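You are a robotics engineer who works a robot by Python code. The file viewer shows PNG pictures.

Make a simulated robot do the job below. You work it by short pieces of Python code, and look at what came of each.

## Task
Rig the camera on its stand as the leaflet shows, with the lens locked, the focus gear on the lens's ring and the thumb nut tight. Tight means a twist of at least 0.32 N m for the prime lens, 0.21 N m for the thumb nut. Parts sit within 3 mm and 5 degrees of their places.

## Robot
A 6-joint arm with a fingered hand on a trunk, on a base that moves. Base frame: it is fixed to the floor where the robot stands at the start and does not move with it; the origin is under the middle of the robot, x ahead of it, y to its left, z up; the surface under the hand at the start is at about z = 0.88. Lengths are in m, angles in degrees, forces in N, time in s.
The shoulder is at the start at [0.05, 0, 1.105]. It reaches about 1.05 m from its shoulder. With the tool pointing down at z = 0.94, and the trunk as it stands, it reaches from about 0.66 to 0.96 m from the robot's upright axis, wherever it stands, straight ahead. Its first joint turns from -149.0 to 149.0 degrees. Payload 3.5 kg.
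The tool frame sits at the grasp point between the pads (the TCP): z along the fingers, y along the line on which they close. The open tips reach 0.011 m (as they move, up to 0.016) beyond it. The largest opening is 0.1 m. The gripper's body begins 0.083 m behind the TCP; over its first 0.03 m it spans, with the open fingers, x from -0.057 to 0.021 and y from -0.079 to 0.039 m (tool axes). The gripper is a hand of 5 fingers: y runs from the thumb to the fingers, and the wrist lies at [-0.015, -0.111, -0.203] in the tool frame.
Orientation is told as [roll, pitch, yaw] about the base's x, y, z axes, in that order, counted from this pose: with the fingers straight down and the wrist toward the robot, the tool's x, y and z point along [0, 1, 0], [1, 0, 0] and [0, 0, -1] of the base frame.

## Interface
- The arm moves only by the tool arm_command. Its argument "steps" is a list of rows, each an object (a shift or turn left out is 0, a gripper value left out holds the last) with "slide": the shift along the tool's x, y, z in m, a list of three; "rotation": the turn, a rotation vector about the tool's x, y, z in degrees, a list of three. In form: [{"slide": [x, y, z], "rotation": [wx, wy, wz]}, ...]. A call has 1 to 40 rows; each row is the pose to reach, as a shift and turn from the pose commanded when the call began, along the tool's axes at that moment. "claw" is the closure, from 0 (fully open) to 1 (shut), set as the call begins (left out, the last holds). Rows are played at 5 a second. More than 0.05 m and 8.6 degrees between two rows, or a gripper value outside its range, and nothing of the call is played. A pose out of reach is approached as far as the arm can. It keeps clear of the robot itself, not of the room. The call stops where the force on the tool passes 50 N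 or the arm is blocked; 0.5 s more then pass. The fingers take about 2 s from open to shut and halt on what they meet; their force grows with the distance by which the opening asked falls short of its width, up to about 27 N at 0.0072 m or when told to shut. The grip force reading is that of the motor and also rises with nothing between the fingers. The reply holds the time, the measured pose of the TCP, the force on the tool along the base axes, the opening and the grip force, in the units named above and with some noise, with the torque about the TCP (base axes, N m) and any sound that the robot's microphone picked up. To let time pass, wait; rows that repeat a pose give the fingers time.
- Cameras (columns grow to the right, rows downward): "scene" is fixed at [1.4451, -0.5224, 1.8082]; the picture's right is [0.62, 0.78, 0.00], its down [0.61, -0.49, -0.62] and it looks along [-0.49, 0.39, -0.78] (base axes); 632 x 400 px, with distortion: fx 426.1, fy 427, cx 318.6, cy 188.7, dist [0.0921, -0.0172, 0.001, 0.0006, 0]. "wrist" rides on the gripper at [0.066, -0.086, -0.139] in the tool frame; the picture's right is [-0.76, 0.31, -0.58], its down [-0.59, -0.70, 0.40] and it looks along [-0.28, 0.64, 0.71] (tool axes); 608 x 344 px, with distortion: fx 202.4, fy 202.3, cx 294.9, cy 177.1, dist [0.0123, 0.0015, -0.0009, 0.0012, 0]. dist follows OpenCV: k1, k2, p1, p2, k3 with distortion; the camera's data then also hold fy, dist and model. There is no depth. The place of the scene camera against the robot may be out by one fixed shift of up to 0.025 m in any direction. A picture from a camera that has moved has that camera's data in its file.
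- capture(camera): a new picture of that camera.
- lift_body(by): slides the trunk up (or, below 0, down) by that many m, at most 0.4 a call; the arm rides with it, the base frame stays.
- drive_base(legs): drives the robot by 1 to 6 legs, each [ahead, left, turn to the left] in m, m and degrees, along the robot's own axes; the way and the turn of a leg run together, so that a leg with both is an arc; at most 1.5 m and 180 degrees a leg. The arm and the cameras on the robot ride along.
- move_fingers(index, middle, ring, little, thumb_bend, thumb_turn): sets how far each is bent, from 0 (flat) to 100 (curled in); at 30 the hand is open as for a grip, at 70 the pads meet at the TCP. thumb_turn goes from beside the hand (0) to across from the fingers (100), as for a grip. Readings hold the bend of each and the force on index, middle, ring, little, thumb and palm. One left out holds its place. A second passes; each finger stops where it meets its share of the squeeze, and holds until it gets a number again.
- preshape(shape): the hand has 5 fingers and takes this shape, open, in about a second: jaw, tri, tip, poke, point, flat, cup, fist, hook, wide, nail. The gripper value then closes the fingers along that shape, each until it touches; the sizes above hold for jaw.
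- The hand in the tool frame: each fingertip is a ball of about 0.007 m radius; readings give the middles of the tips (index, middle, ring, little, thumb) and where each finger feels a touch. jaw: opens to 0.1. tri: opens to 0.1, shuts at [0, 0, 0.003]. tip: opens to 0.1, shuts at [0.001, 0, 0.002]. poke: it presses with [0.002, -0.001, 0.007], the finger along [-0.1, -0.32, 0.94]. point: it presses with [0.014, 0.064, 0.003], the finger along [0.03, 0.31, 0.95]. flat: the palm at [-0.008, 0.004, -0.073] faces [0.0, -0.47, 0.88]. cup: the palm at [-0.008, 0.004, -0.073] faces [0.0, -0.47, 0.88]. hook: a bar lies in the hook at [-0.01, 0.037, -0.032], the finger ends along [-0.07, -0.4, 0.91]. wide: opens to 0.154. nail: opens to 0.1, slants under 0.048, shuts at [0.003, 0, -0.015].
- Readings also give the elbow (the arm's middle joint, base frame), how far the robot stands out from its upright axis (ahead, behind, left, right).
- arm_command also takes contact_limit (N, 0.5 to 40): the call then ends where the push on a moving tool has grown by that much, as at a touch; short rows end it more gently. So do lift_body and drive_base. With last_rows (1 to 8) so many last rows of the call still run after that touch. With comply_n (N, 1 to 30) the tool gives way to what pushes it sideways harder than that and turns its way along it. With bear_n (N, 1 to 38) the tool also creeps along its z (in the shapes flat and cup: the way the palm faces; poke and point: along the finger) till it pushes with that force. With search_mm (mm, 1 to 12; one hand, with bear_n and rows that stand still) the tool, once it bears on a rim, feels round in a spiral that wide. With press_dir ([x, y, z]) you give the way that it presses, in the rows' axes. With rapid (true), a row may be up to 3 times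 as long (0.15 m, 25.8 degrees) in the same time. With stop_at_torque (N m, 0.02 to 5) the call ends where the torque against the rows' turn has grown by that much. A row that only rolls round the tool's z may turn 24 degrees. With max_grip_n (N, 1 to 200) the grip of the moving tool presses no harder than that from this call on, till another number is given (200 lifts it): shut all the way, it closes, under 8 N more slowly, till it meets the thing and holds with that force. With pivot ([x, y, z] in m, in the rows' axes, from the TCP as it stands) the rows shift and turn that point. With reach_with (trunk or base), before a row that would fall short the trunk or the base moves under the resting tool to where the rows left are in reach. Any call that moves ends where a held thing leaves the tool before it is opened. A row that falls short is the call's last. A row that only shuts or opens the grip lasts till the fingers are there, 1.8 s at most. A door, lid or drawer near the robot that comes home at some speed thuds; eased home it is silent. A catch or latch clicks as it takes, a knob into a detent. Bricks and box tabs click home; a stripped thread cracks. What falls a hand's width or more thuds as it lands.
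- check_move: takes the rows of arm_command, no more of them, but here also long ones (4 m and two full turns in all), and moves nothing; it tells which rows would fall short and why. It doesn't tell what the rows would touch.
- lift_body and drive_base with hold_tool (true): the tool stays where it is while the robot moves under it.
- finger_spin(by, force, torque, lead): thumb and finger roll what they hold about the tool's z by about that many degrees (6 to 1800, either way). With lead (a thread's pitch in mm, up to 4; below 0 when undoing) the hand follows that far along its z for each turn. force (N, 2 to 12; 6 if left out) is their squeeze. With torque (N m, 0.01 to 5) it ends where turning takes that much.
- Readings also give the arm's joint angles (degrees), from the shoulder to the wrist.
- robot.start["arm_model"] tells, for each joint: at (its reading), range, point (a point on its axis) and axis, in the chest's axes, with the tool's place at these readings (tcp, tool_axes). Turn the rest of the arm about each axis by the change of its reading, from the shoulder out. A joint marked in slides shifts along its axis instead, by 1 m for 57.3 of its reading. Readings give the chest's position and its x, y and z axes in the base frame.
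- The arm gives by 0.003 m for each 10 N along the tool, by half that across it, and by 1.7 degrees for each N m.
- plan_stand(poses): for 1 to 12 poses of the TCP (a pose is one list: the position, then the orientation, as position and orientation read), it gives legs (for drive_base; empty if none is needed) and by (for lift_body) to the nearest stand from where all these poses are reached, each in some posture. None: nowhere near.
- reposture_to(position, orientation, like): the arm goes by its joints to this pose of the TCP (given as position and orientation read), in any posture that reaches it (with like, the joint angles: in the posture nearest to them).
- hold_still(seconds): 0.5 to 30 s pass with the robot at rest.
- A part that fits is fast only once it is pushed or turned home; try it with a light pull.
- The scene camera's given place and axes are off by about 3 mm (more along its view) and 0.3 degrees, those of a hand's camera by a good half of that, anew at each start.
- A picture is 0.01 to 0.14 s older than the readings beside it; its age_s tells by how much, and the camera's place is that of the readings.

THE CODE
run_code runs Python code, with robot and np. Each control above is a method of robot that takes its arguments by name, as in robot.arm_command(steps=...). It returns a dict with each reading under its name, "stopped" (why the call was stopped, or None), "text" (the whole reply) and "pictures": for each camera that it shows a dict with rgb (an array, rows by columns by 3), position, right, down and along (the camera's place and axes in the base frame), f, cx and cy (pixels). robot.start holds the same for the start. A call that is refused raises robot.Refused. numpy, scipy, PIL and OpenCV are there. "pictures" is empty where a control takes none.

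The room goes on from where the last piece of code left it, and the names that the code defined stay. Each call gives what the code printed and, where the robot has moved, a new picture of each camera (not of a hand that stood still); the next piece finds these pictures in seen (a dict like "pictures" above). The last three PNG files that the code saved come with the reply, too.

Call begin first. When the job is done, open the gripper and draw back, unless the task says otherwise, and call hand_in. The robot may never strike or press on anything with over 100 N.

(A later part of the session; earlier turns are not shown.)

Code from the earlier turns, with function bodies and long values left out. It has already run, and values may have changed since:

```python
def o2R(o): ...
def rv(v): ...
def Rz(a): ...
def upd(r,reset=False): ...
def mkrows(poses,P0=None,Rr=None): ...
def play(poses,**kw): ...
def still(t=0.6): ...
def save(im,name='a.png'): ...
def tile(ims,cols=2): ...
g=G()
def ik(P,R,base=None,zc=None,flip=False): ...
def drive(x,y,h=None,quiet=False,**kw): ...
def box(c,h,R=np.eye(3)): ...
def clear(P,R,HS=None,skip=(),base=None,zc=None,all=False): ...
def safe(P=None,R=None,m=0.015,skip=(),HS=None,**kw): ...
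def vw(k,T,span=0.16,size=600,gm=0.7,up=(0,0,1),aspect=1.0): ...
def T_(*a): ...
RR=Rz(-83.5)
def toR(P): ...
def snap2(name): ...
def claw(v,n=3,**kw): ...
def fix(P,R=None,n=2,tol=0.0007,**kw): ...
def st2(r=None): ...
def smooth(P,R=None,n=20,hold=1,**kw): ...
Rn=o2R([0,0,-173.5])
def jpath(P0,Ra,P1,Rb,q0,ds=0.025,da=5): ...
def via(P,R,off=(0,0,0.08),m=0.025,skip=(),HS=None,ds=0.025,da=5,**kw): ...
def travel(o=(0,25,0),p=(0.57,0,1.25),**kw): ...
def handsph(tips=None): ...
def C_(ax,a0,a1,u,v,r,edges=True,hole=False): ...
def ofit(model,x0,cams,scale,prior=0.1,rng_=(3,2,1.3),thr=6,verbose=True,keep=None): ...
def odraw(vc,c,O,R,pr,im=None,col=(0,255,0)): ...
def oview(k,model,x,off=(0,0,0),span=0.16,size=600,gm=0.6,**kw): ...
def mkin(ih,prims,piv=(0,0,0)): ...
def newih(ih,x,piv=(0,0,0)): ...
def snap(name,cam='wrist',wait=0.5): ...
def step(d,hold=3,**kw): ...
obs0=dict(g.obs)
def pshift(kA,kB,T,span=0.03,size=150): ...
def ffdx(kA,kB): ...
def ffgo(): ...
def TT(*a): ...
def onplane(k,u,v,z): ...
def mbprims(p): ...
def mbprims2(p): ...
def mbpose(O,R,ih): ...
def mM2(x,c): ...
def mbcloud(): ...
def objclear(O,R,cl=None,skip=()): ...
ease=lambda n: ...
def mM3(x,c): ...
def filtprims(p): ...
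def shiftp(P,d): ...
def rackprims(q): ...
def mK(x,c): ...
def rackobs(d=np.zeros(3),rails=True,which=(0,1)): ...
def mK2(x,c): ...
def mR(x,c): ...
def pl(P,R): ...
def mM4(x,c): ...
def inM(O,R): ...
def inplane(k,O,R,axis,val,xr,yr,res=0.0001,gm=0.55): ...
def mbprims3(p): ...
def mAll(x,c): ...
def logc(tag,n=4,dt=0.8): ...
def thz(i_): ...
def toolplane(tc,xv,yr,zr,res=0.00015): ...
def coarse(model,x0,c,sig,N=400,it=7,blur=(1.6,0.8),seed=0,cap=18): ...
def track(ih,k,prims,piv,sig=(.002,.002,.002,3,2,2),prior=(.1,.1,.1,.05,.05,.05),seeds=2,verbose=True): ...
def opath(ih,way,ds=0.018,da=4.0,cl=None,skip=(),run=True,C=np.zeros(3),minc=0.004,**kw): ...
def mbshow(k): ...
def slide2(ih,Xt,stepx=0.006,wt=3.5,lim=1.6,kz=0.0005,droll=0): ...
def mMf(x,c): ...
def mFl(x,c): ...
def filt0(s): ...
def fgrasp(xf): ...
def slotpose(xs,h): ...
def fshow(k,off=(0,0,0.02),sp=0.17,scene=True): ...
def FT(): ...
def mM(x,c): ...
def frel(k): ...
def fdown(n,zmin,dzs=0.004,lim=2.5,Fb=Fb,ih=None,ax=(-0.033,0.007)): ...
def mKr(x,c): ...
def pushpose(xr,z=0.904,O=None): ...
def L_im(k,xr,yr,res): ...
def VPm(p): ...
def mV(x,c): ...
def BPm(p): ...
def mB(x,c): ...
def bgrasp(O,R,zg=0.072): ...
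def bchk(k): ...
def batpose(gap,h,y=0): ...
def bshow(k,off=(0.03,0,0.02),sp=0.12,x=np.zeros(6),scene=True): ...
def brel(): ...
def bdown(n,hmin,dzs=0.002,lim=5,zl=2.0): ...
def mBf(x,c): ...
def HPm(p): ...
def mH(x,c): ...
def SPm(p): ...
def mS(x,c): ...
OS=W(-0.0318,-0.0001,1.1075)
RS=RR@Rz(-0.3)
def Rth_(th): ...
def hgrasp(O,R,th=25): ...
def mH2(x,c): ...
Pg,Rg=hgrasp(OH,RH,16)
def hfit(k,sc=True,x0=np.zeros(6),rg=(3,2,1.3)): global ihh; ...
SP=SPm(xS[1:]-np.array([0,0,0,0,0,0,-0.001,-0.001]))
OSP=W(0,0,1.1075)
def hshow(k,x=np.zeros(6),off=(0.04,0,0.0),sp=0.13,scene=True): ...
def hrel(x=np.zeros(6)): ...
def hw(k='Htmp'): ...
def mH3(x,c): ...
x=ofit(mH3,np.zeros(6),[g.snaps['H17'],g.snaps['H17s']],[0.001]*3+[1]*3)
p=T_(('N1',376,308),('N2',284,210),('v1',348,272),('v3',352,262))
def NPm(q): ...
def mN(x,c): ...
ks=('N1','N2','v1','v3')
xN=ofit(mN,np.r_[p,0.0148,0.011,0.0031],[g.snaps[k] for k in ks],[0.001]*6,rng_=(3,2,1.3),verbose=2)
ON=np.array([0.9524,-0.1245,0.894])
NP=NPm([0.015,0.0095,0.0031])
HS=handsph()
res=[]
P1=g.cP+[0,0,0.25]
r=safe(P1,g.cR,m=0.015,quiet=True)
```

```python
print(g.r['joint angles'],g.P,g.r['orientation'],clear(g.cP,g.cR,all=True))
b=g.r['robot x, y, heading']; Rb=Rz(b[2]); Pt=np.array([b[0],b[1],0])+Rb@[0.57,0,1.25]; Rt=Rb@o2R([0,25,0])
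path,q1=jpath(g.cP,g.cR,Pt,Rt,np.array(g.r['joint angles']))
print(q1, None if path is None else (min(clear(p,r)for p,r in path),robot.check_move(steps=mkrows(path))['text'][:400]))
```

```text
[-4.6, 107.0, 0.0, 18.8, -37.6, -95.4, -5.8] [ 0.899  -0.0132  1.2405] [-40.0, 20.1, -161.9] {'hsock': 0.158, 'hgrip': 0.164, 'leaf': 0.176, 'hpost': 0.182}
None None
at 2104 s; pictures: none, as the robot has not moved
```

```python
r=safe(g.cP+Rb@[-0.06,0,0.01],g.cR,m=0.03,quiet=True)
travel()
for p in [(1.66,0.68,-140),(1.4,0.92,-110),(1.0,0.92,-92),(1.0,0.76,-92)]:
    r=drive(*p,quiet=True)
    if r['stopped']: break
print(g.r['robot x, y, heading'])
Rn=o2R([0,0,-70]); 
def ngrasp(O,R): return O-[0,0,0.0042]-R@[-0.0003,-0.0025,0.003]
Pg=ngrasp(ON,Rn)
r=via(Pg+[0,0,0.22],Rn,m=0.025)
r=claw(0.52,4); print(r['gripper_width'],r['fingertips'])
r=safe(Pg+[0,0,0.035],Rn,m=0.015,quiet=True,hold=3,skip=('nut',))
fix(Pg+[0,0,0.035],Rn)
snap2('N3')
def mN2(x,c): return np.array(x[:3]),np.eye(3),NP
x=ofit(mN2,ON,[g.snaps['N3']],[0.001,0.001,0.00002]); print(x-ON)
save(oview('N3',mN2,x,off=(0,0,0),span=0.1,size=600))
```

```text
[1.0, 0.761, -91.7]
0.0478 [[0.0005, 0.0316, 0.0042], [-0.0089, -0.0117, -0.0321], [-0.0241, -0.0167, -0.0409], [-0.0327, -0.0167, -0.0493], [-0.0004, -0.0316, 0.0018]]
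fit [ 0.9531 -0.1239  0.894 ] n [92] med 0.36
[ 0.0007  0.0006 -0.    ]
at 2130 s; pictures: scene, wrist, a.png
```

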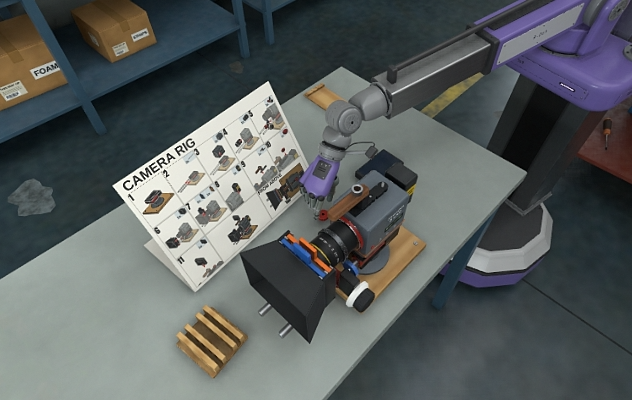

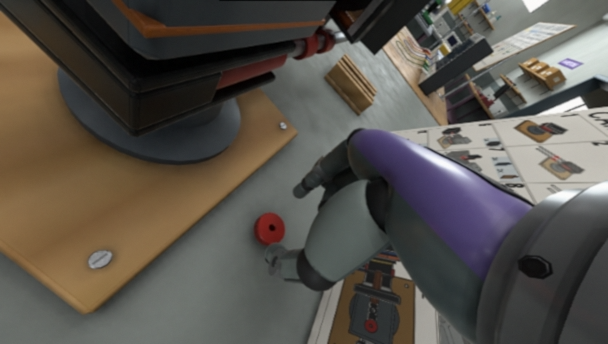

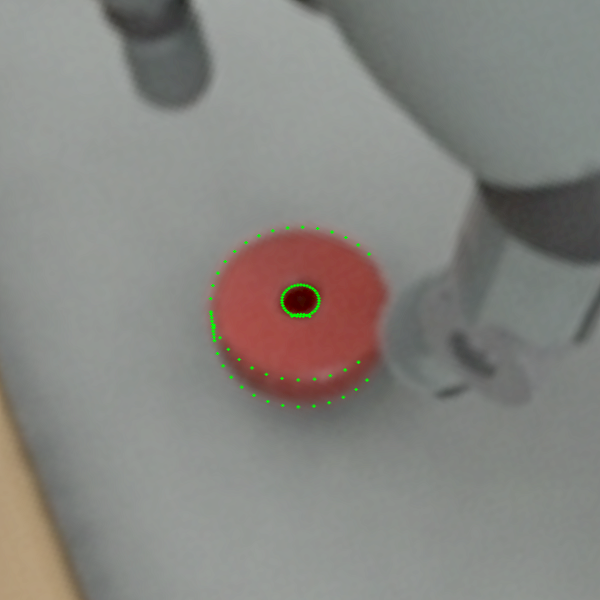

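```python
ON=x.copy(); Pg=ngrasp(ON,Rn)
r=smooth(g.cP+(Pg+[0,0,0.006]-g.P),g.cR,n=8,hold=3,contact_limit=2); print(r['stopped'])
r=smooth(g.cP+(Pg-g.P),g.cR,n=4,hold=3,contact_limit=1.5); print(r['stopped']); st2()
snap('N4'); x=ofit(mN2,ON,[g.snaps['N4']],[0.001,0.001,0.00002]); print(x-ON)
print('nut in tool',g.R.T@(x-g.P)); print(g.r['fingertips'])
save(oview('N4',mN2,x,off=(0,0,0),span=0.1,size=600))
```

```text
None
None
2133.6 [ 0.9541 -0.1264  0.8943] [0.18, -0.2, -0.25] [-0.01, -0.01, 0.01] [0.0, 0.1, 0.0, 0.1, 0.0, 0.0] []
fit [ 0.9523 -0.1228  0.8939] n [79] med 0.28
[-0.0008  0.0011 -0.    ]
nut in tool [-0.001  -0.0041 -0.0002]
[[0.0005, 0.0316, 0.0042], [-0.0089, -0.0117, -0.0321], [-0.0241, -0.0167, -0.0409], [-0.0327, -0.0167, -0.0493], [-0.0004, -0.0316, 0.0018]]
at 2134 s; pictures: scene, wrist, a.png
```

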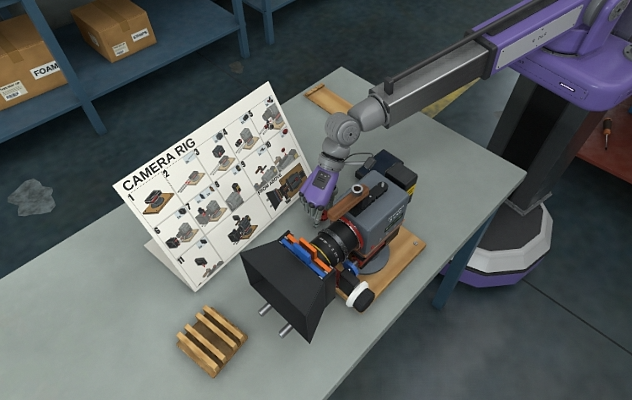

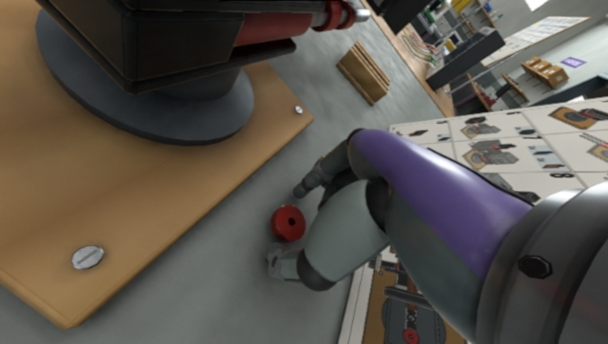

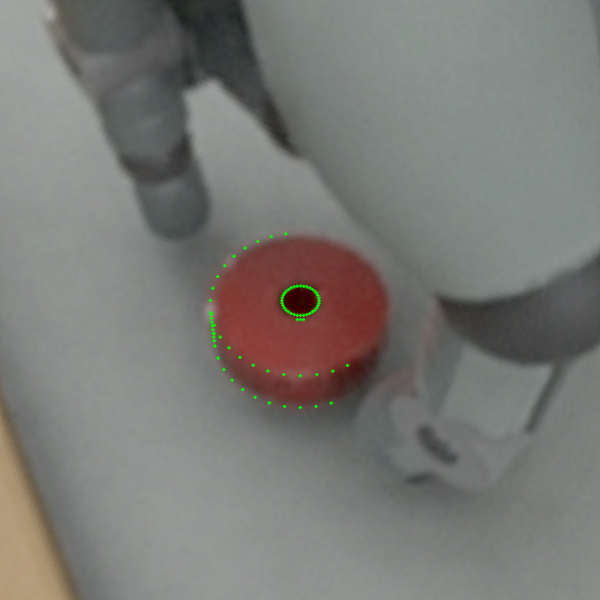

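```python
ON=x.copy()
r=smooth(g.cP+g.cR@[-0.0008,-0.002,0.0015],g.cR,n=3,hold=4,contact_limit=1.5); print(r['stopped'],g.R.T@(ON-g.P))
r=claw(1.0,9,max_grip_n=7); st2(); print(r['fingertips'],r['touch'],r['gripper_width'])
r=smooth(g.cP+[0,0,0.012],g.cR,n=6,hold=4); st2(); print(r['fingertips'],r['touch'])
snap('N5')
t=r['touch']; mid=(np.array(t[0])+np.array(t[4]))/2
ihn=(mid-[0,0,0.0045],np.diag([1.,-1,-1])); pvN=np.array([0,0,-0.0045])
m=mkin(ihn,NP,pvN); x=ofit(m,np.zeros(6),[g.snaps['N5']],[0.001,0.0003,0.001,2,2,0.001],prior=0.2)
save(tile([vw('N5',g.P,0.08,600,0.6)['rgb'],oview('N5',m,x,span=0.08,size=600)]))
```

```text
None [ 0.     -0.0043 -0.0022]
2139.1 [ 0.9537 -0.1268  0.8917] [0.01, 0.12, 0.19] [0.01, 0.01, -0.01] [5.7, 0.0, 0.0, 0.0, 5.8, 0.1] [0.0026, None, None, None, 0.0028]
[[0.0009, 0.0163, 0.0035], [-0.0087, -0.0155, -0.049], [-0.0227, -0.0189, -0.0548], [-0.0322, -0.0168, -0.0625], [0.0001, -0.0223, 0.0028]] [[0.001, 0.0136, 0.0026], None, None, None, [0.0011, -0.0163, 0.0028]] 0.0287
2141.2 [ 0.9529 -0.1271  0.904 ] [0.03, -0.08, -0.1] [-0.03, -0.04, 0.03] [5.9, 0.1, 0.0, 0.1, 5.9, 0.1] [0.0026, None, None, None, 0.0029]
[[0.001, 0.018, 0.0033], [-0.0087, -0.0155, -0.049], [-0.0227, -0.0189, -0.0548], [-0.0322, -0.0168, -0.0625], [0.0011, -0.0219, 0.0036]] [[0.0007, 0.0129, 0.0026], None, None, None, [0.002, -0.0157, 0.0029]]
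fit [-0.0017 -0.0011 -0.0027  1.6651 -1.5604 -0.    ] n [63] med 0.23
at 2142 s; pictures: scene, wrist, a.png
```

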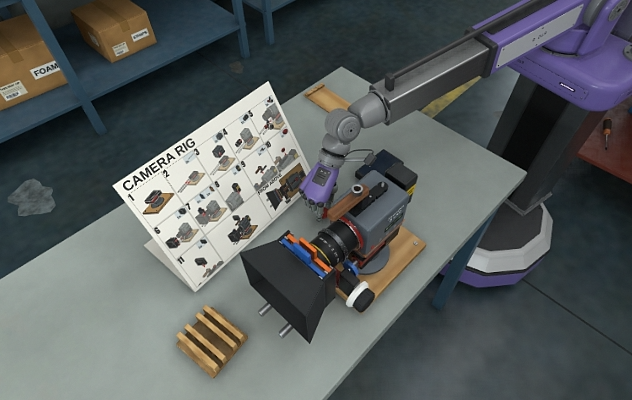

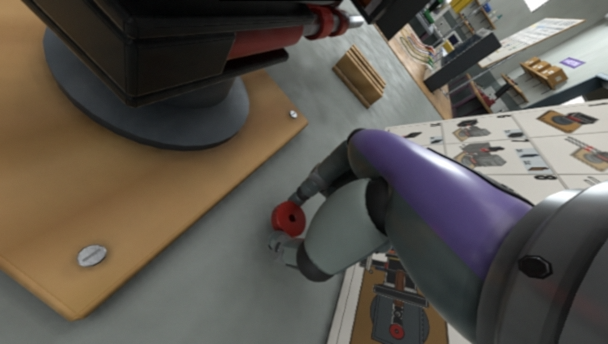

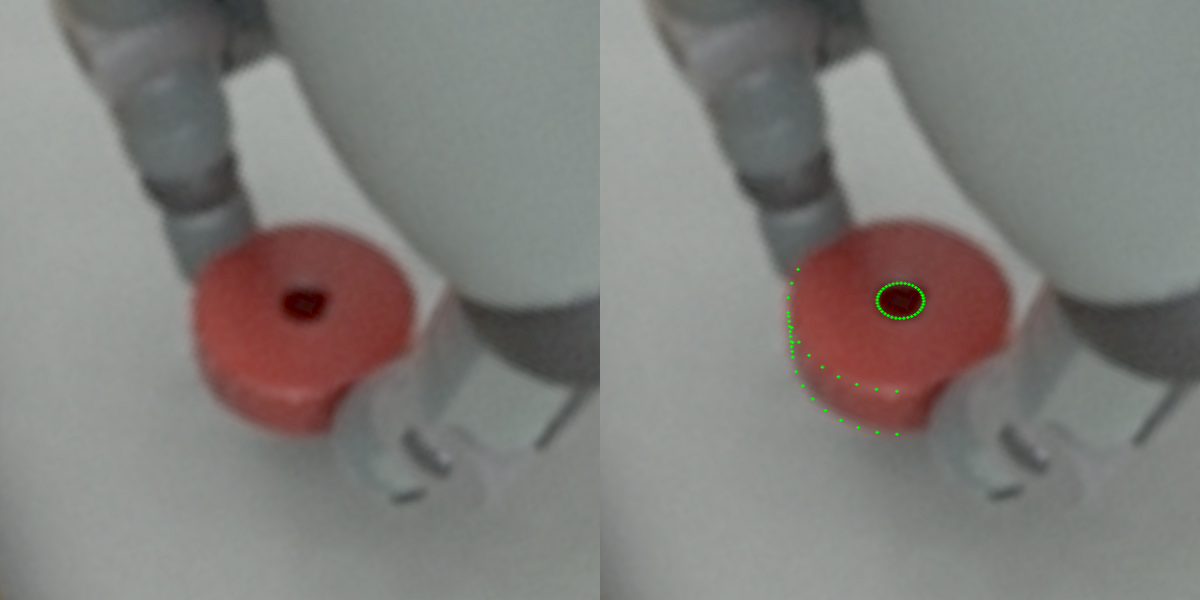

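```python
g.obs.pop('nut'); obs0.pop('nut',None)
r=safe(g.cP+[0,0,0.36],g.cR,m=0.012,skip=('table',),quiet=True,ds=0.02)
b=g.r['robot x, y, heading']; Rb=Rz(b[2])
r=safe(np.array([b[0],b[1],0])+Rb@[0.66,0,1.26],Rb@o2R([0,0,0]),m=0.03,quiet=True,ds=0.02,da=4)
for p in [(1.0,0.92,-92),(1.45,0.92,-110),(1.78,0.65,-150),(1.87,0.0,-173.5)]:
    r=drive(*p,quiet=True)
    if r['stopped']: break
print(g.r['robot x, y, heading']); st2()
Rn=RS@np.diag([1.,-1,-1])
def npose(h,ih=None):
    ih=ihn if ih is None else ih
    return mbpose(OS+[0,0,0.02+0.014+h],RS,ih)
P,R=npose(0.06)
print(clear(*npose(-0.011),all=True))
r=safe(P+[0,0,0.04],R,m=0.02,quiet=True,ds=0.02); P,R=npose(0.012)
r=safe(P,R,m=0.01,quiet=True,ds=0.012,hold=3)
snap2('N6'); st2()
def nshow(k,x=np.zeros(6),sp=0.08):
    m=mkin(ihn,NP,pvN); ims=[]
    for kk in (k,k+'s'):
        c=g.snaps[kk]; O,R,pr=m(x,c); v=vw(kk,O+R@[0,0,-0.015],sp,700,0.55); im=v['rgb']
        try: im=odraw(v,c,O,R,pr)
        except TypeError: pass
        try: im=odraw(v,c,OSP,RR,SP,im,(0,0,255))
        except TypeError: pass
        ims+=[v['rgb'],im]
    save(tile(ims))
nshow('N6')
```

```text
[1.8759, -0.0029, -174.3]
2163.5 [ 1.2149 -0.0747  1.2593] [0.0, -0.4, -0.2] [0.03, 0.0, 0.0] [5.3, 0.0, 0.1, 0.0, 5.5, 0.0] [0.0039, None, None, None, 0.0026]
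{'hbase': 0.004, 'stud': 0.007, 'cam': 0.011, 'batt': 0.03}
2168.7 [ 1.0922 -0.0859  1.1516] [-0.4, 0.41, -0.14] [-0.01, -0.01, 0.01] [5.3, 0.1, 0.0, 0.0, 5.3, 0.0] [0.0028, None, None, None, 0.0036]
at 2169 s; pictures: scene, wrist, a.png
```

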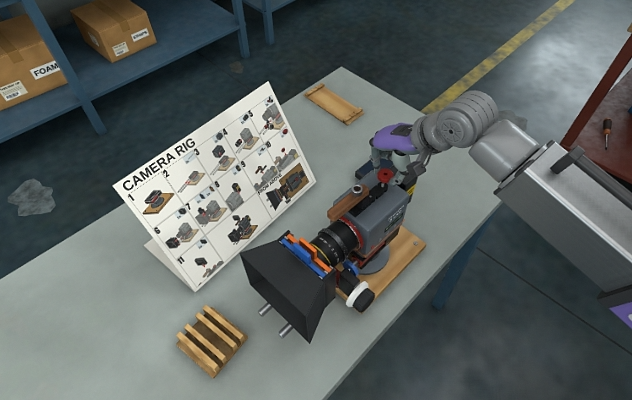

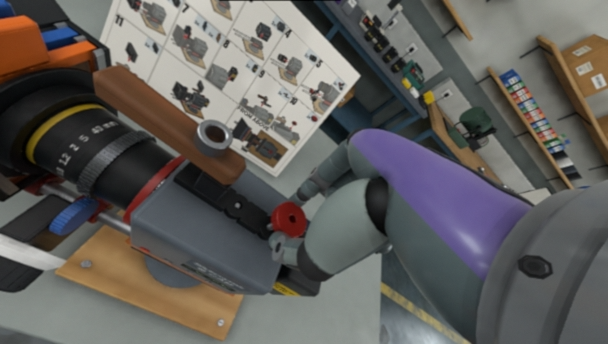

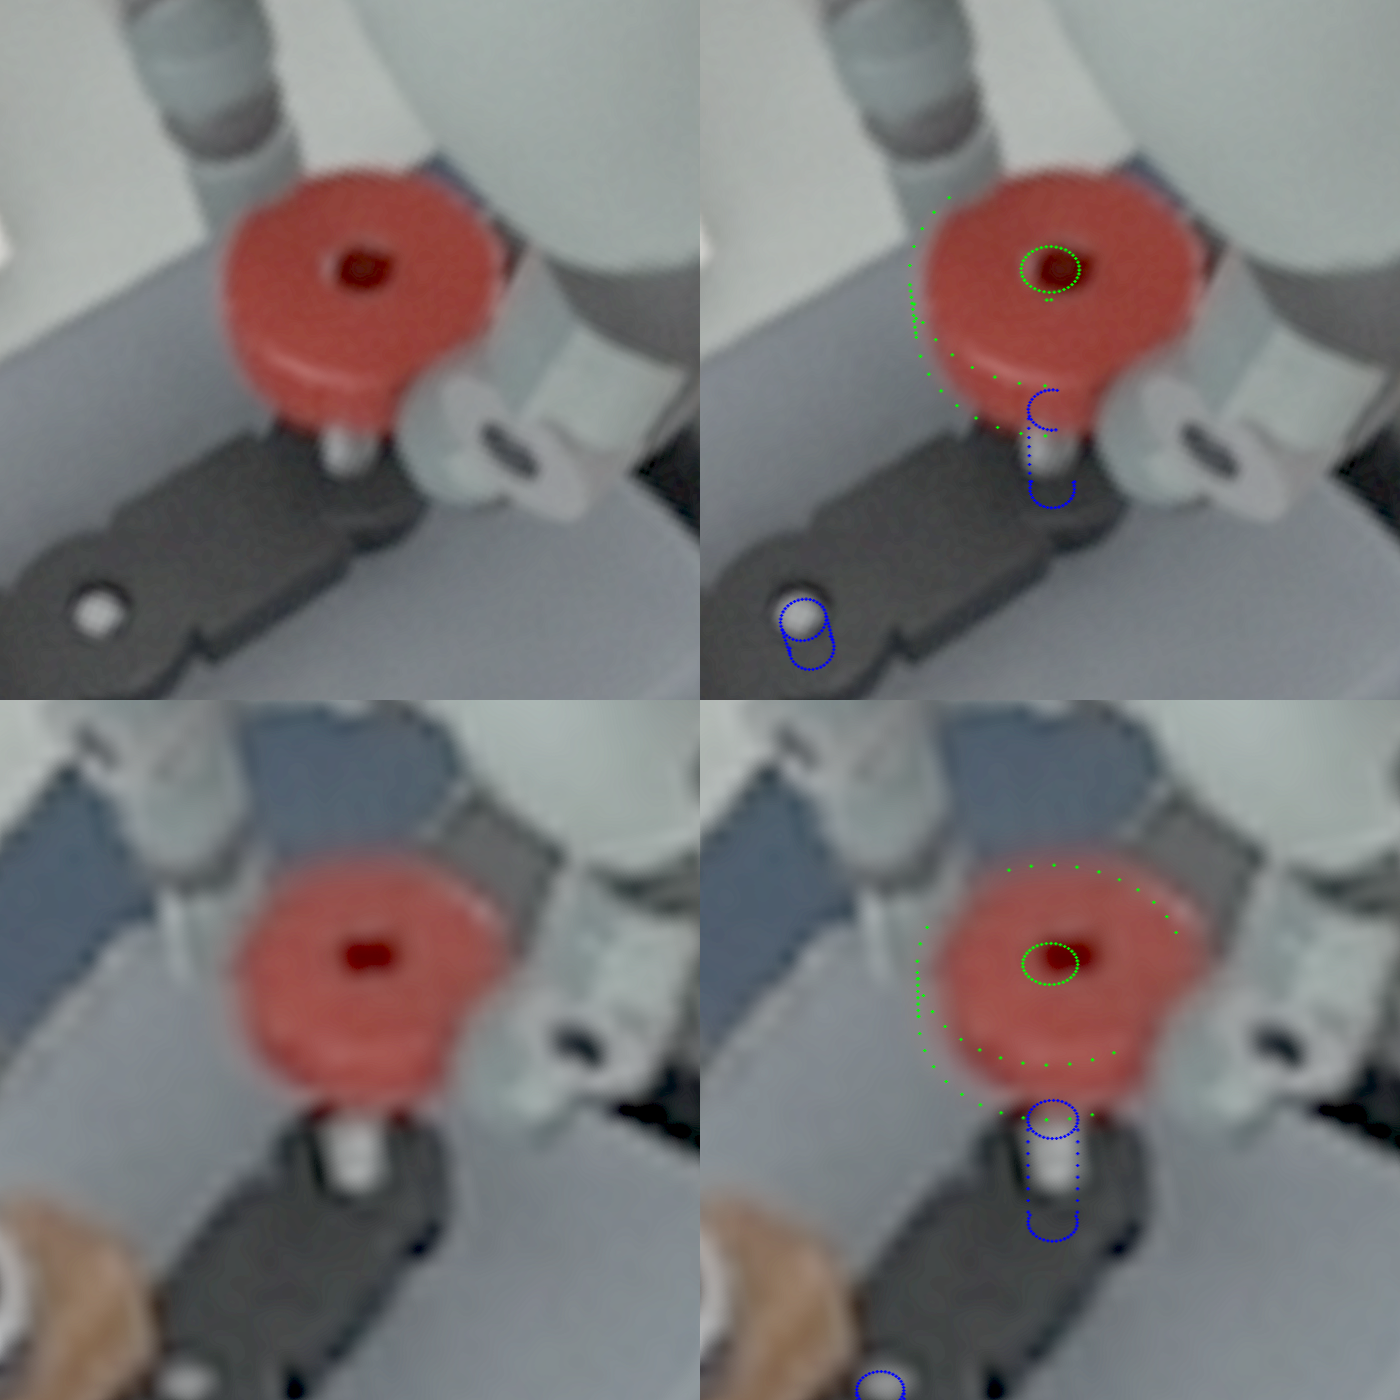

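```python
def tavg(n=6):
    A=[];B=[];PP=[]
    for i in range(n):
        r=still(0.5); A.append([r['touch'][0],r['touch'][4]]); B.append([r['fingertips'][0],r['fingertips'][4]]); PP.append(g.P)
    return np.mean(A,0),np.mean(B,0),np.mean(PP,0)
A,B,PP=tavg(); print(A,B,A.mean(0),B.mean(0),ihn[0],toR(PP))
snap2('N7')
ih1=(np.array([A.mean(0)[0],A.mean(0)[1],-0.0017]),ihn[1])
m=mkin(ih1,NP,pvN)
for cs in (['N7'],['N7s'],['N7','N7s']):
    x=ofit(m,np.zeros(6),[g.snaps[k] for k in cs],[0.001,0.001,0.00003,0.1,0.1,0.001],prior=0.2,rng_=(3,2,1.5))
    print(cs,newih(ih1,x,pvN)[0])
```

```text
[[ 0.      0.0128  0.0031]
 [ 0.0009 -0.016   0.0024]] [[-0.0004  0.0169  0.0025]
 [ 0.0006 -0.0222  0.0023]] [ 0.0005 -0.0016  0.0027] [ 0.0001 -0.0027  0.0024] [ 0.0014 -0.0014 -0.0017] [-0.0326 -0.0021  1.1521]
fit [-0.0007  0.0005 -0.      0.0256 -0.0073  0.    ] n [63] med 0.24
['N7'] [-0.0002 -0.0021 -0.0017]
fit [-0.0015  0.0011  0.      0.0188  0.0152  0.    ] n [69] med 0.23
['N7s'] [-0.0011 -0.0027 -0.0017]
fit [-0.0007  0.0007  0.      0.0419  0.0252  0.    ] n [66, 69] med 0.3
['N7', 'N7s'] [-0.0003 -0.0023 -0.0017]
at 2172 s; pictures: scene, wrist
```

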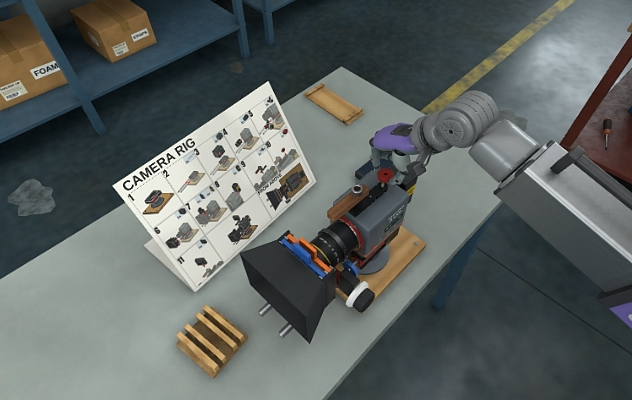

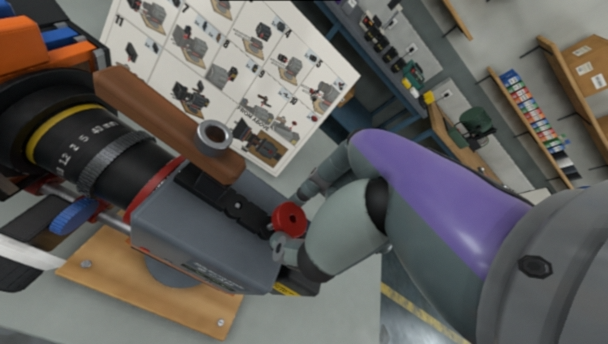

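```python
ihn=(np.array([-0.0001,-0.0021,-0.0017]),ihn[1])
def nrel(): 
    O=g.P+g.R@ihn[0]; return (RS.T@(O-OS)*1000-[0,0,34]).round(1)
P,R=npose(0.003); P=P+RR@[0.0003,-0.0002,0]
r=smooth(P,R,n=6,hold=4,contact_limit=1.5); print(r['stopped'],nrel())
A,B,PP=tavg(3); e=P-PP; print(RR.T@e)
r=smooth(g.cP+e*[0.8,0.8,0],g.cR,n=1,hold=3); print(nrel())
Fb=np.array([0,0,-0.15])
for i in range(14):
    F=step([0,0,-0.0007],hold=3); print(i,nrel(),np.round(F-Fb,2),[t[2] for t in g.r['touch'] if t])
    if (F-Fb)[2]>1.0: break
snap2('N8'); nshow('N8')
```

```text
None [ 0.2 -0.3  2.4]
[-0.      0.0001  0.0006]
[ 0.3 -0.3  2.4]
0 [-0.8 -0.7  0.5] [-0.21 -0.05 -0.04] [0.002, 0.0018]
1 [-0.8 -0.7  0.5] [ 0.2  -0.07  0.25] [0.0026, 0.0025]
2 [1.6 0.  1.1] [ 0.23 -0.02 -0.07] [0.0037, 0.0026]
3 [ 0.1 -0.4 -1. ] [ 0.13  0.28 -0.11] [0.0034, 0.0032]
4 [ 0.1 -0.4 -1. ] [ 0.16  0.16 -0.21] [0.0035, 0.0029]
5 [ 0.1  0.1 -2.6] [ 0.02 -0.09  0.27] [0.003, 0.0033]
6 [-0.4 -0.6 -2.9] [-0.06 -0.09 -0.33] [0.0037, 0.0032]
7 [ 0.3  1.1 -3.3] [ 0.52 -0.32 -0.3 ] [0.0029, 0.0027]
8 [ 0.2  0.8 -3.4] [-0.19 -0.11 -0.16] [0.0032, 0.0031]
9 [ 0.7 -1.1 -4.8] [ 0.05 -0.22 -0.21] [0.0032, 0.0028]
10 [ 0.6  1.1 -5.4] [-0.96 -0.29 -0.04] [0.0023, 0.0028]
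11 [ 0.7  1.1 -5.4] [-1.75  0.05  0.01] [0.0035, 0.003]
12 [ 0.5  0.9 -5.4] [-0.93  0.36  0.42] [0.0038, 0.0032]
13 [ 0.3  0.8 -5.8] [-0.73  1.03  1.44] [0.0026, 0.003]
at 2190 s; pictures: scene, wrist, a.png
```

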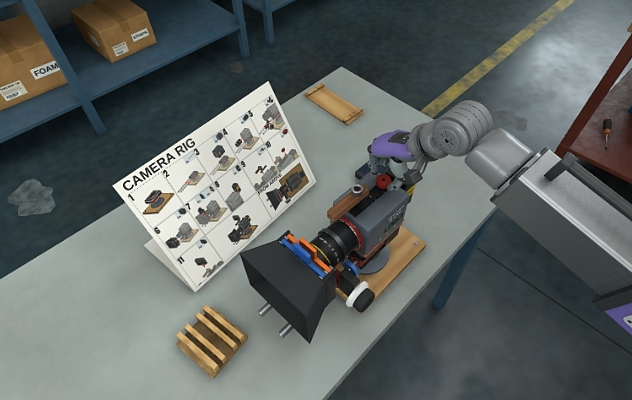

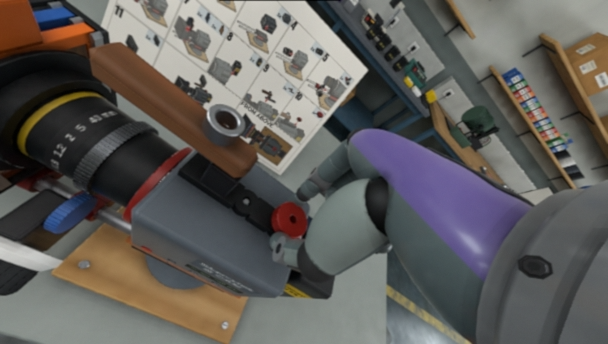

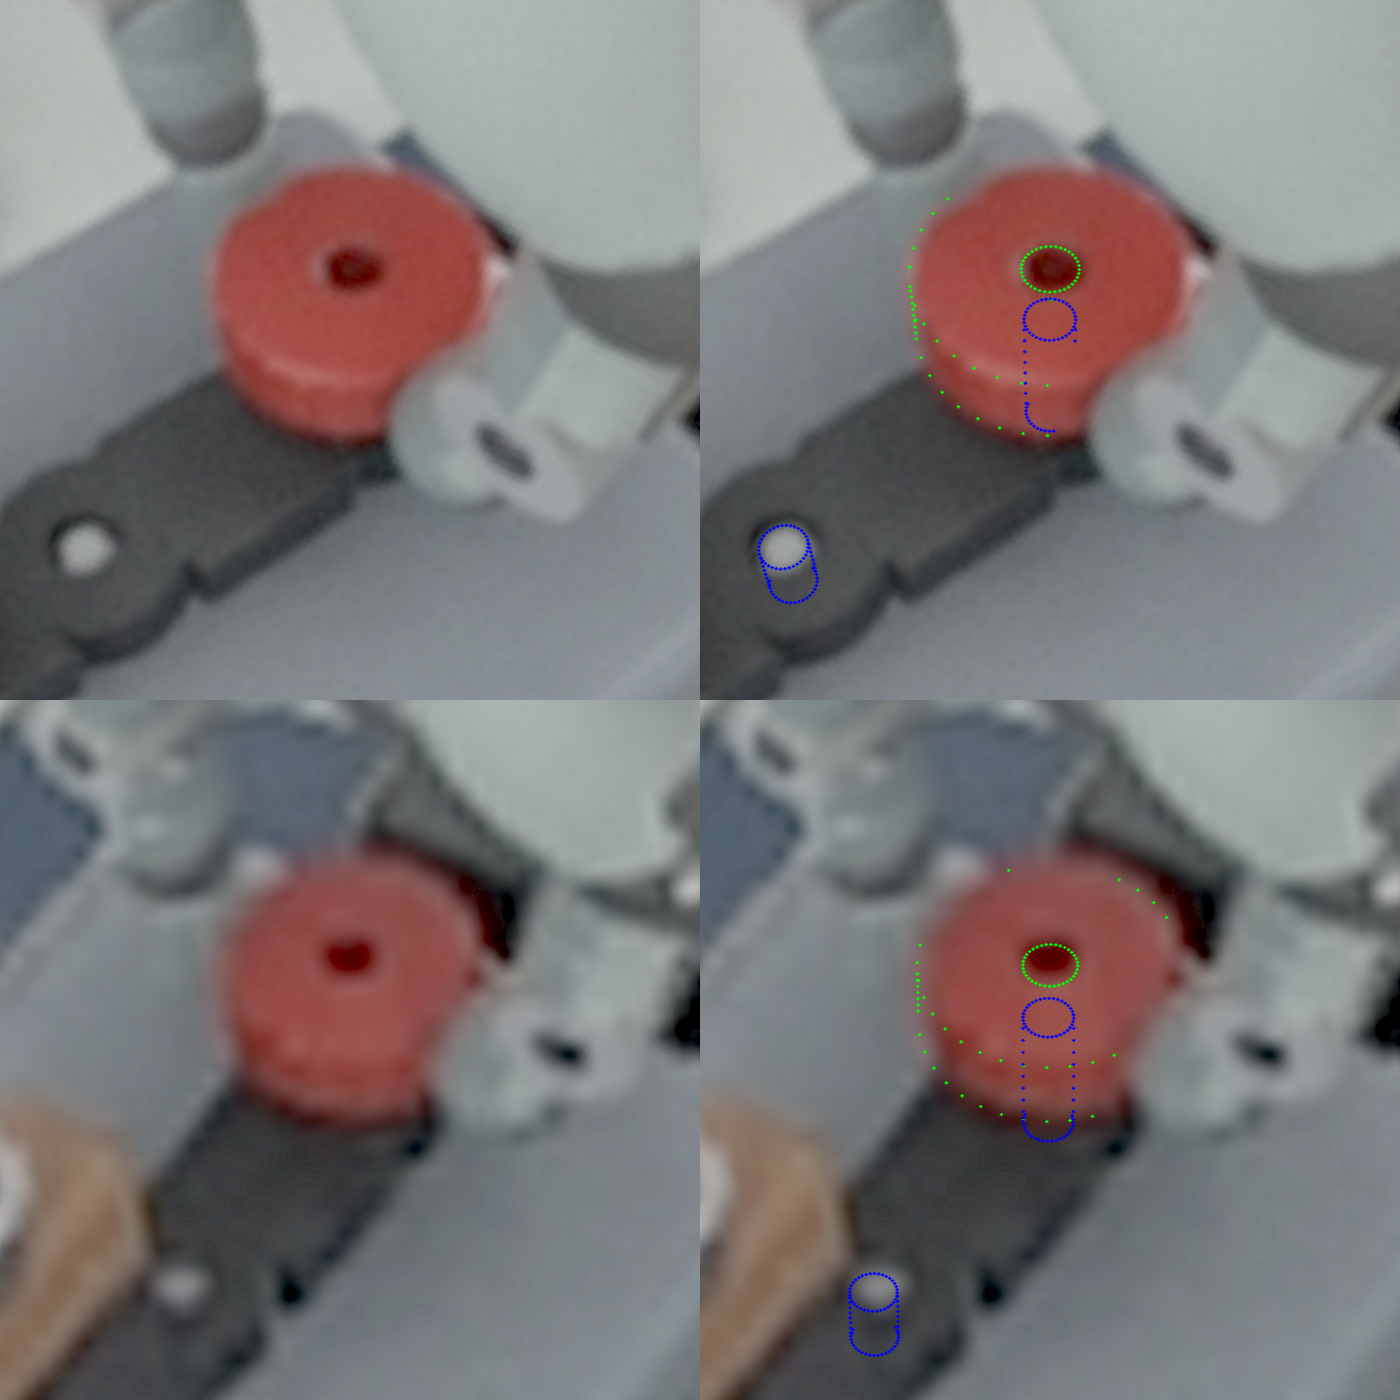

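```python
F=step([-0.0004,0.0002,0],hold=3); print(F,nrel())
r=upd(robot.finger_spin(by=360,force=5,torque=0.08,lead=1.0),reset=True)
print(r['text'])
print(nrel())
snap2('N9')
def nfit(k):
    mm=lambda x,c:(OS+[0,0,0.034]+RS@x[:3],RS@rv([x[3],x[4],0]),NP)
    x=ofit(mm,np.array([0,0,nrel()[2]/1000,0,0]),[g.snaps[k],g.snaps[k+'s']],[0.00005,0.00005,0.002,0.3,0.3],prior=0.3,rng_=(3,2,1.3))
    save(tile([oview(kk,mm,x,span=0.08,size=600) for kk in (k,k+'s')])); return x
nfit('N8');x=nfit('N9')
```

```text
[ 0.4082 -0.9221  2.23  ] [-0.8 -0.3 -6.4]
t: 2211.3
position: [1.0917, -0.0884, 1.131]
orientation: [0.0, 0.1, -173.5]
contact_force: [0.6, -0.3, -0.9]
torque: [0.0, 0.0, 0.01]
gripper_width: 0.0352
finger_force: 0.0
shape: tip
bend: [59.0, 95.0, 96.0, 99.0, 57.0, 100.0]
finger forces: [0.0, 0.0, 0.0, 0.0, 0.0, 0.0]
fingertips: [[0.0069, 0.021, 0.0038], [-0.0079, -0.0131, -0.0378], [-0.0229, -0.0161, -0.0452], [-0.0318, -0.016, -0.0543], [-0.0065, -0.0255, 0.0027]]
joint angles: [1.4, 102.3, 0.0, 9.1, 1.2, -65.4, -2.1]
elbow: [1.2987, -0.0531, 1.3146]
trunk travel left (down, up): [-0.694, 0.016]
robot x, y, heading: [1.8759, -0.003, -174.3]
stands out: [0.828, 0.34, 0.31, 0.31]
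chest position: [1.8736, -0.005, 1.1976]
chest axes: [[-0.9946, -0.1035, -0.0009], [0.1035, -0.9946, -0.0006], [-0.0009, -0.0007, 1.0]]
fingers rolled: 357.0
strokes: 10
[ 1.2 -0.4 -8.8]
fit [-0.0001  0.0004 -0.0058  0.3587  0.1722] n [67, 71] med 0.27
fit [ 0.0008  0.     -0.0075  0.2852 -0.1227] n [70, 66] med 0.4
at 2212 s; pictures: scene, wrist, a.png
```

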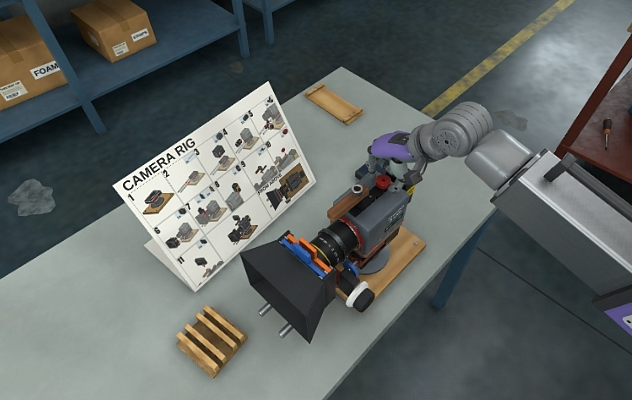

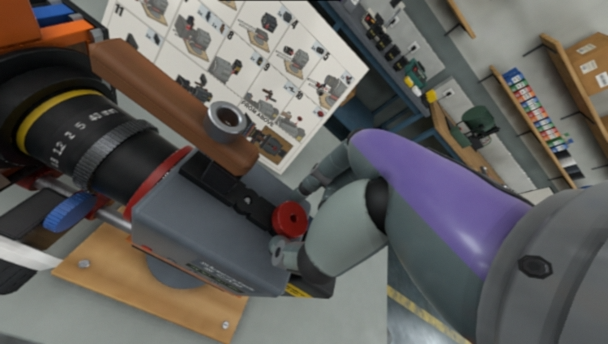

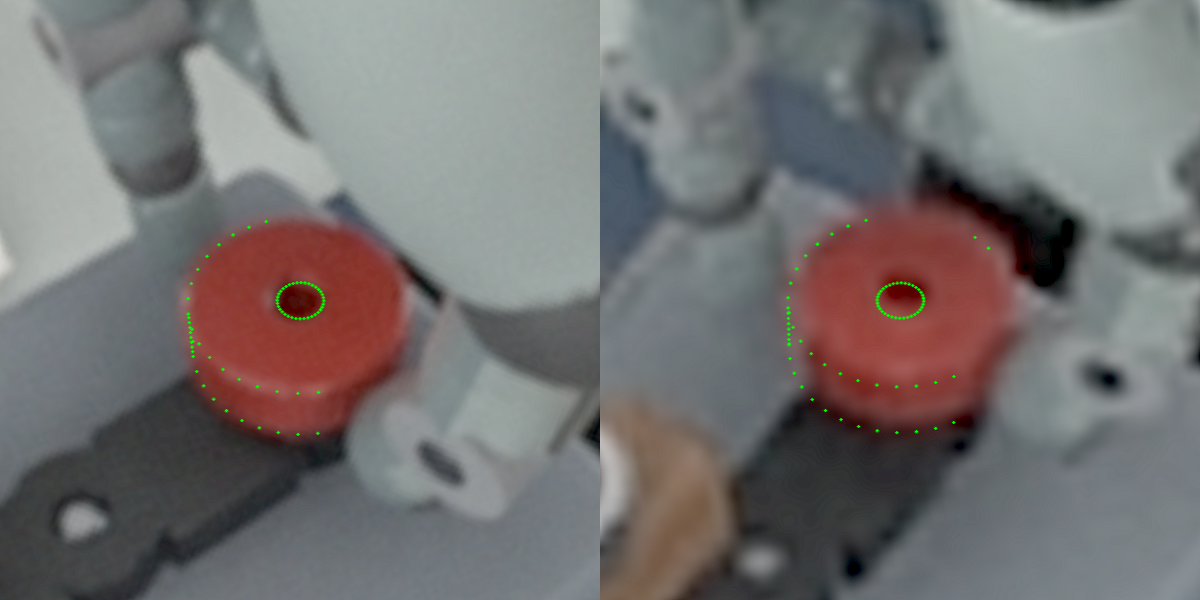

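```python
F=step([-0.0007,0,0.0007],hold=3); print(nrel())
def spin(**kw):
    r=upd(robot.finger_spin(**kw),reset=True)
    print([l for l in r['text'].split('\n') if not l.startswith(('t:','position','orientation','shape','bend','fingertips','joint angles','elbow','trunk travel','robot x','stands out','chest '))], r['stopped'], nrel()); return r
r=spin(by=1000,force=5,torque=0.08,lead=0.9)
snap2('N10'); x=nfit('N10')
```

```text
[-2.1  0.1 -6.7]
['contact_force: [0.2, 0.2, -0.9]', 'torque: [0.0, 0.03, 0.01]', 'gripper_width: 0.0474', 'finger_force: 0.2', 'finger forces: [0.0, 0.1, 0.1, 0.1, 0.0, 0.1]', 'fingers rolled: 780.0', 'strokes: 19', 'stopped: the twist at the wrist rose to the torque asked for'] the twist at the wrist rose to the torque asked for [-0.4  0.3 -8.2]
fit [ 0.0001  0.     -0.0101  0.3679 -0.2344] n [82, 90] med 0.35
at 2265 s; pictures: scene, wrist, a.png
```

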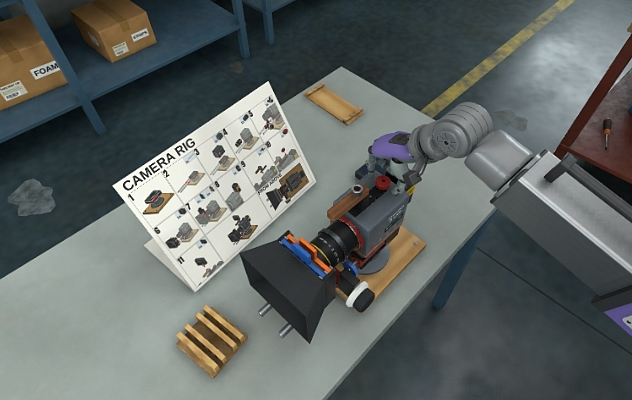

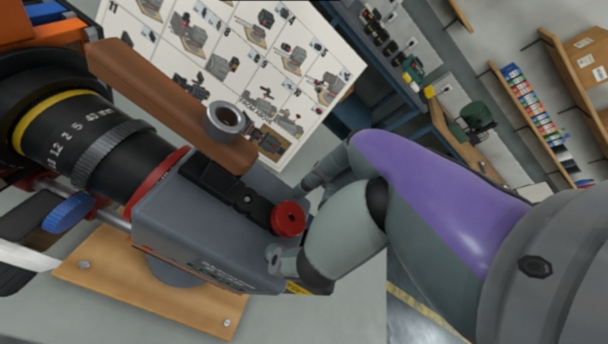

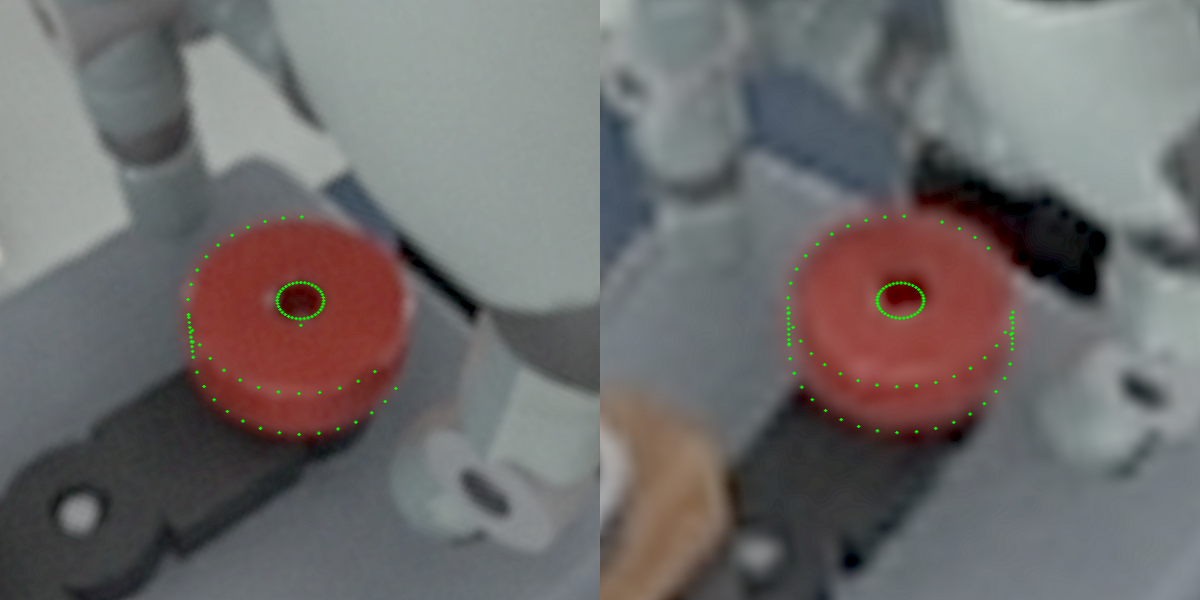

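```python
r=smooth(g.cP+[0,0,0.025],g.cR,n=5,hold=1,contact_limit=2)
upd(robot.preshape(shape='tri')); r=claw(0.5,4); print(r['gripper_width'],r['fingertips'])
CN=OS+RS@[0.0001,0,0.034-0.0103-0.0048]
def tpose(a,dz=0):
    R=RS@np.diag([1.,-1,-1])@Rz(a); return CN+[0,0,dz]-R@[-0.0002,-0.001,0.003],R
HS=handsph()
for a in (-30,-20,0,20,30,40): print(a,clear(*tpose(a),HS,('stud',),all=True))
P,R=tpose(-20,0.025); r=smooth(P,R,n=8,hold=2)
P,R=tpose(-20); r=smooth(P,R,n=8,hold=3,contact_limit=1.5); print(r['stopped'])
fix(P,R); print(g.R.T@(CN-g.P))
def Tz(n=4):
    T=[];F=[]
    for i in range(n):
        r=still(0.5); T.append(r['torque']); F.append(r.get('mean force',r['contact_force']))
    T=np.array(T); F=np.array(F); Tn=T+np.cross(g.P-CN,F)
    return Tn[:,2].mean(),RR.T@F.mean(0)
T0,F0=Tz(10); print(T0,F0)
```

```text
0.0515 [[0.0092, 0.0324, 0.0045], [-0.0086, 0.0324, 0.0041], [-0.0241, -0.0166, -0.04], [-0.0329, -0.0152, -0.0485], [0.0009, -0.0329, 0.0038]]
-30 {'hbase': 0.007, 'cam': 0.01, 'batt': 0.019, 'hgrip': 0.022}
-20 {'cam': 0.01, 'hbase': 0.011, 'batt': 0.023, 'hpost': 0.029}
0 {'cam': 0.01, 'hbase': 0.014, 'batt': 0.025, 'hpost': 0.041}
20 {'cam': 0.01, 'hbase': 0.011, 'batt': 0.017, 'hgrip': 0.033}
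30 {'hbase': 0.009, 'cam': 0.01, 'batt': 0.014, 'hgrip': 0.026}
40 {'hbase': 0.006, 'cam': 0.01, 'batt': 0.013, 'hgrip': 0.018}
None
[0.0005 0.0007 0.0042]
-0.004911305012257896 [-0.112  -0.0728  0.234 ]
at 2280 s; pictures: scene, wrist
```

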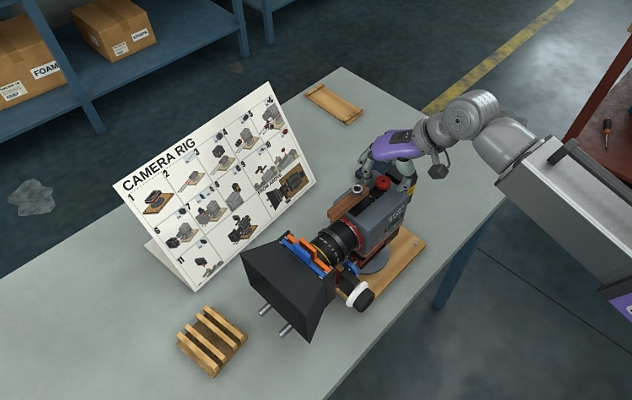

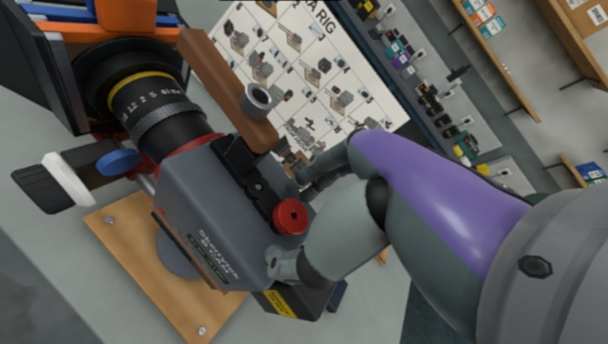

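```python
r=claw(1.0,9,max_grip_n=27); st2(); print(r['touch'])
print(Tz(3))
def turn(a,hold=3):
    Rd=Rz(-a); r=play([(CN+Rd@(g.cP-CN),Rd@g.cR)]*hold); return r
tot=0
for i in range(14):
    r=turn(3); tot+=3; t,F=Tz(3)
    print(tot,round(t-T0,3),F.round(1),g.r['finger forces'],[None if q is None else np.round(q,4).tolist() for q in g.r['touch']][:2],[l for l in r['text'].split('\n') if 'sound' in l.lower() or 'heard' in l.lower()])
    if t-T0>0.255 or abs(F).max()>9: break
```

```text
2283.7 [ 1.0927 -0.0873  1.1291] [-0.45, -1.22, -0.02] [-0.05, 0.03, 0.02] [15.0, 11.9, 0.1, 0.0, 24.5, 0.0] [0.0039, 0.0032, None, None, 0.002]
[[0.0062, 0.0126, 0.0039], [-0.0081, 0.013, 0.0032], None, None, [-0.0001, -0.0139, 0.002]]
(np.float64(0.03604695881257896), array([ 2.0499, -0.1765,  0.18  ]))
3 0.01 [ 4.1 -1.2 -0. ] [13.8, 12.6, 0.0, 0.0, 22.7, 0.0] [[0.0098, 0.0119, 0.0038], [-0.0065, 0.013, 0.0037]] []
6 0.108 [ 4.6 -0.1 -0.1] [18.6, 14.5, 0.0, 0.0, 25.0, 0.0] [[0.0058, 0.0135, 0.004], [-0.0077, 0.0138, 0.004]] []
9 0.139 [ 3.5  0.9 -0.2] [18.6, 14.3, 0.0, 0.0, 26.0, 0.1] [[0.0056, 0.0116, 0.0051], [-0.0083, 0.014, 0.0037]] []
12 0.179 [2.7 1.  0.1] [18.8, 13.6, 0.0, 0.0, 25.8, 0.0] [[0.0062, 0.0118, 0.0046], [-0.0076, 0.0133, 0.0036]] []
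15 0.199 [ 3.6  0.9 -0.1] [19.2, 13.1, 0.1, 0.1, 25.8, 0.0] [[0.0057, 0.0124, 0.0041], [-0.0084, 0.013, 0.004]] []
18 0.125 [ 1.4 -1.2  0.1] [15.6, 13.4, 0.1, 0.0, 23.5, 0.0] [[0.0069, 0.0128, 0.0039], [-0.0055, 0.0128, 0.0036]] []
21 0.139 [ 13.6 -17.2   0.1] [21.2, 15.6, 0.0, 0.0, 20.1, 0.0] [[0.0084, 0.0059, 0.0023], [-0.0109, 0.009, 0.0053]] []
at 2301 s; pictures: scene, wrist
```

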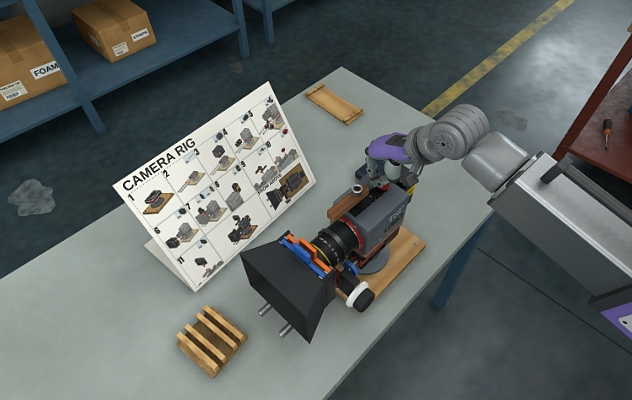

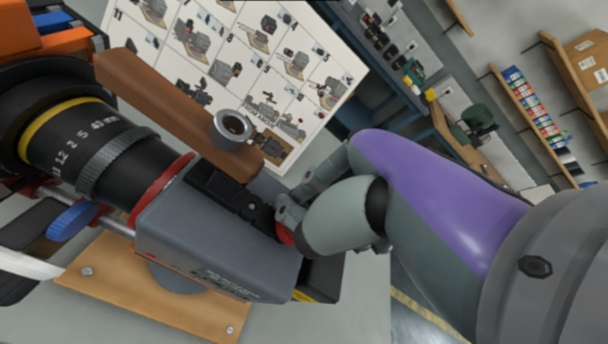

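```python
print(g.r['fingertips'],g.r['touch'])
r=claw(0.5,6); st2(); print(r['fingertips'])
snap2('N11'); x=nfit('N11')
x=ofit(mH3,np.zeros(6),[g.snaps['N11'],g.snaps['N11s']],[0.001]*3+[1]*3)
```

```text
[[0.0082, 0.0079, 0.002], [-0.0108, 0.0133, 0.0045], [-0.0226, -0.0182, -0.0543], [-0.0324, -0.0173, -0.062], [0.013, 0.0044, -0.0042]] [[0.0084, 0.0059, 0.0023], [-0.0109, 0.009, 0.0053], None, None, [0.0093, 0.003, 0.0011]]
2304.3 [ 1.0866 -0.0947  1.1289] [-3.24, -0.47, 0.06] [-0.01, 0.03, -0.04] [0.0, 0.0, 0.1, 0.1, 0.0, 0.0] []
[[0.0091, 0.0318, 0.0039], [-0.009, 0.0316, 0.0048], [-0.0229, -0.0173, -0.0417], [-0.0331, -0.0165, -0.0495], [-0.0006, -0.0333, 0.0031]]
fit [ 0.      0.0002 -0.0094  0.141   0.0252] n [36, 77] med 0.26
fit [ 0.0011  0.0011  0.0015 -0.4854  0.0133 -1.1613] n [304, 408] med 0.25
at 2305 s; pictures: scene, wrist, a.png
```

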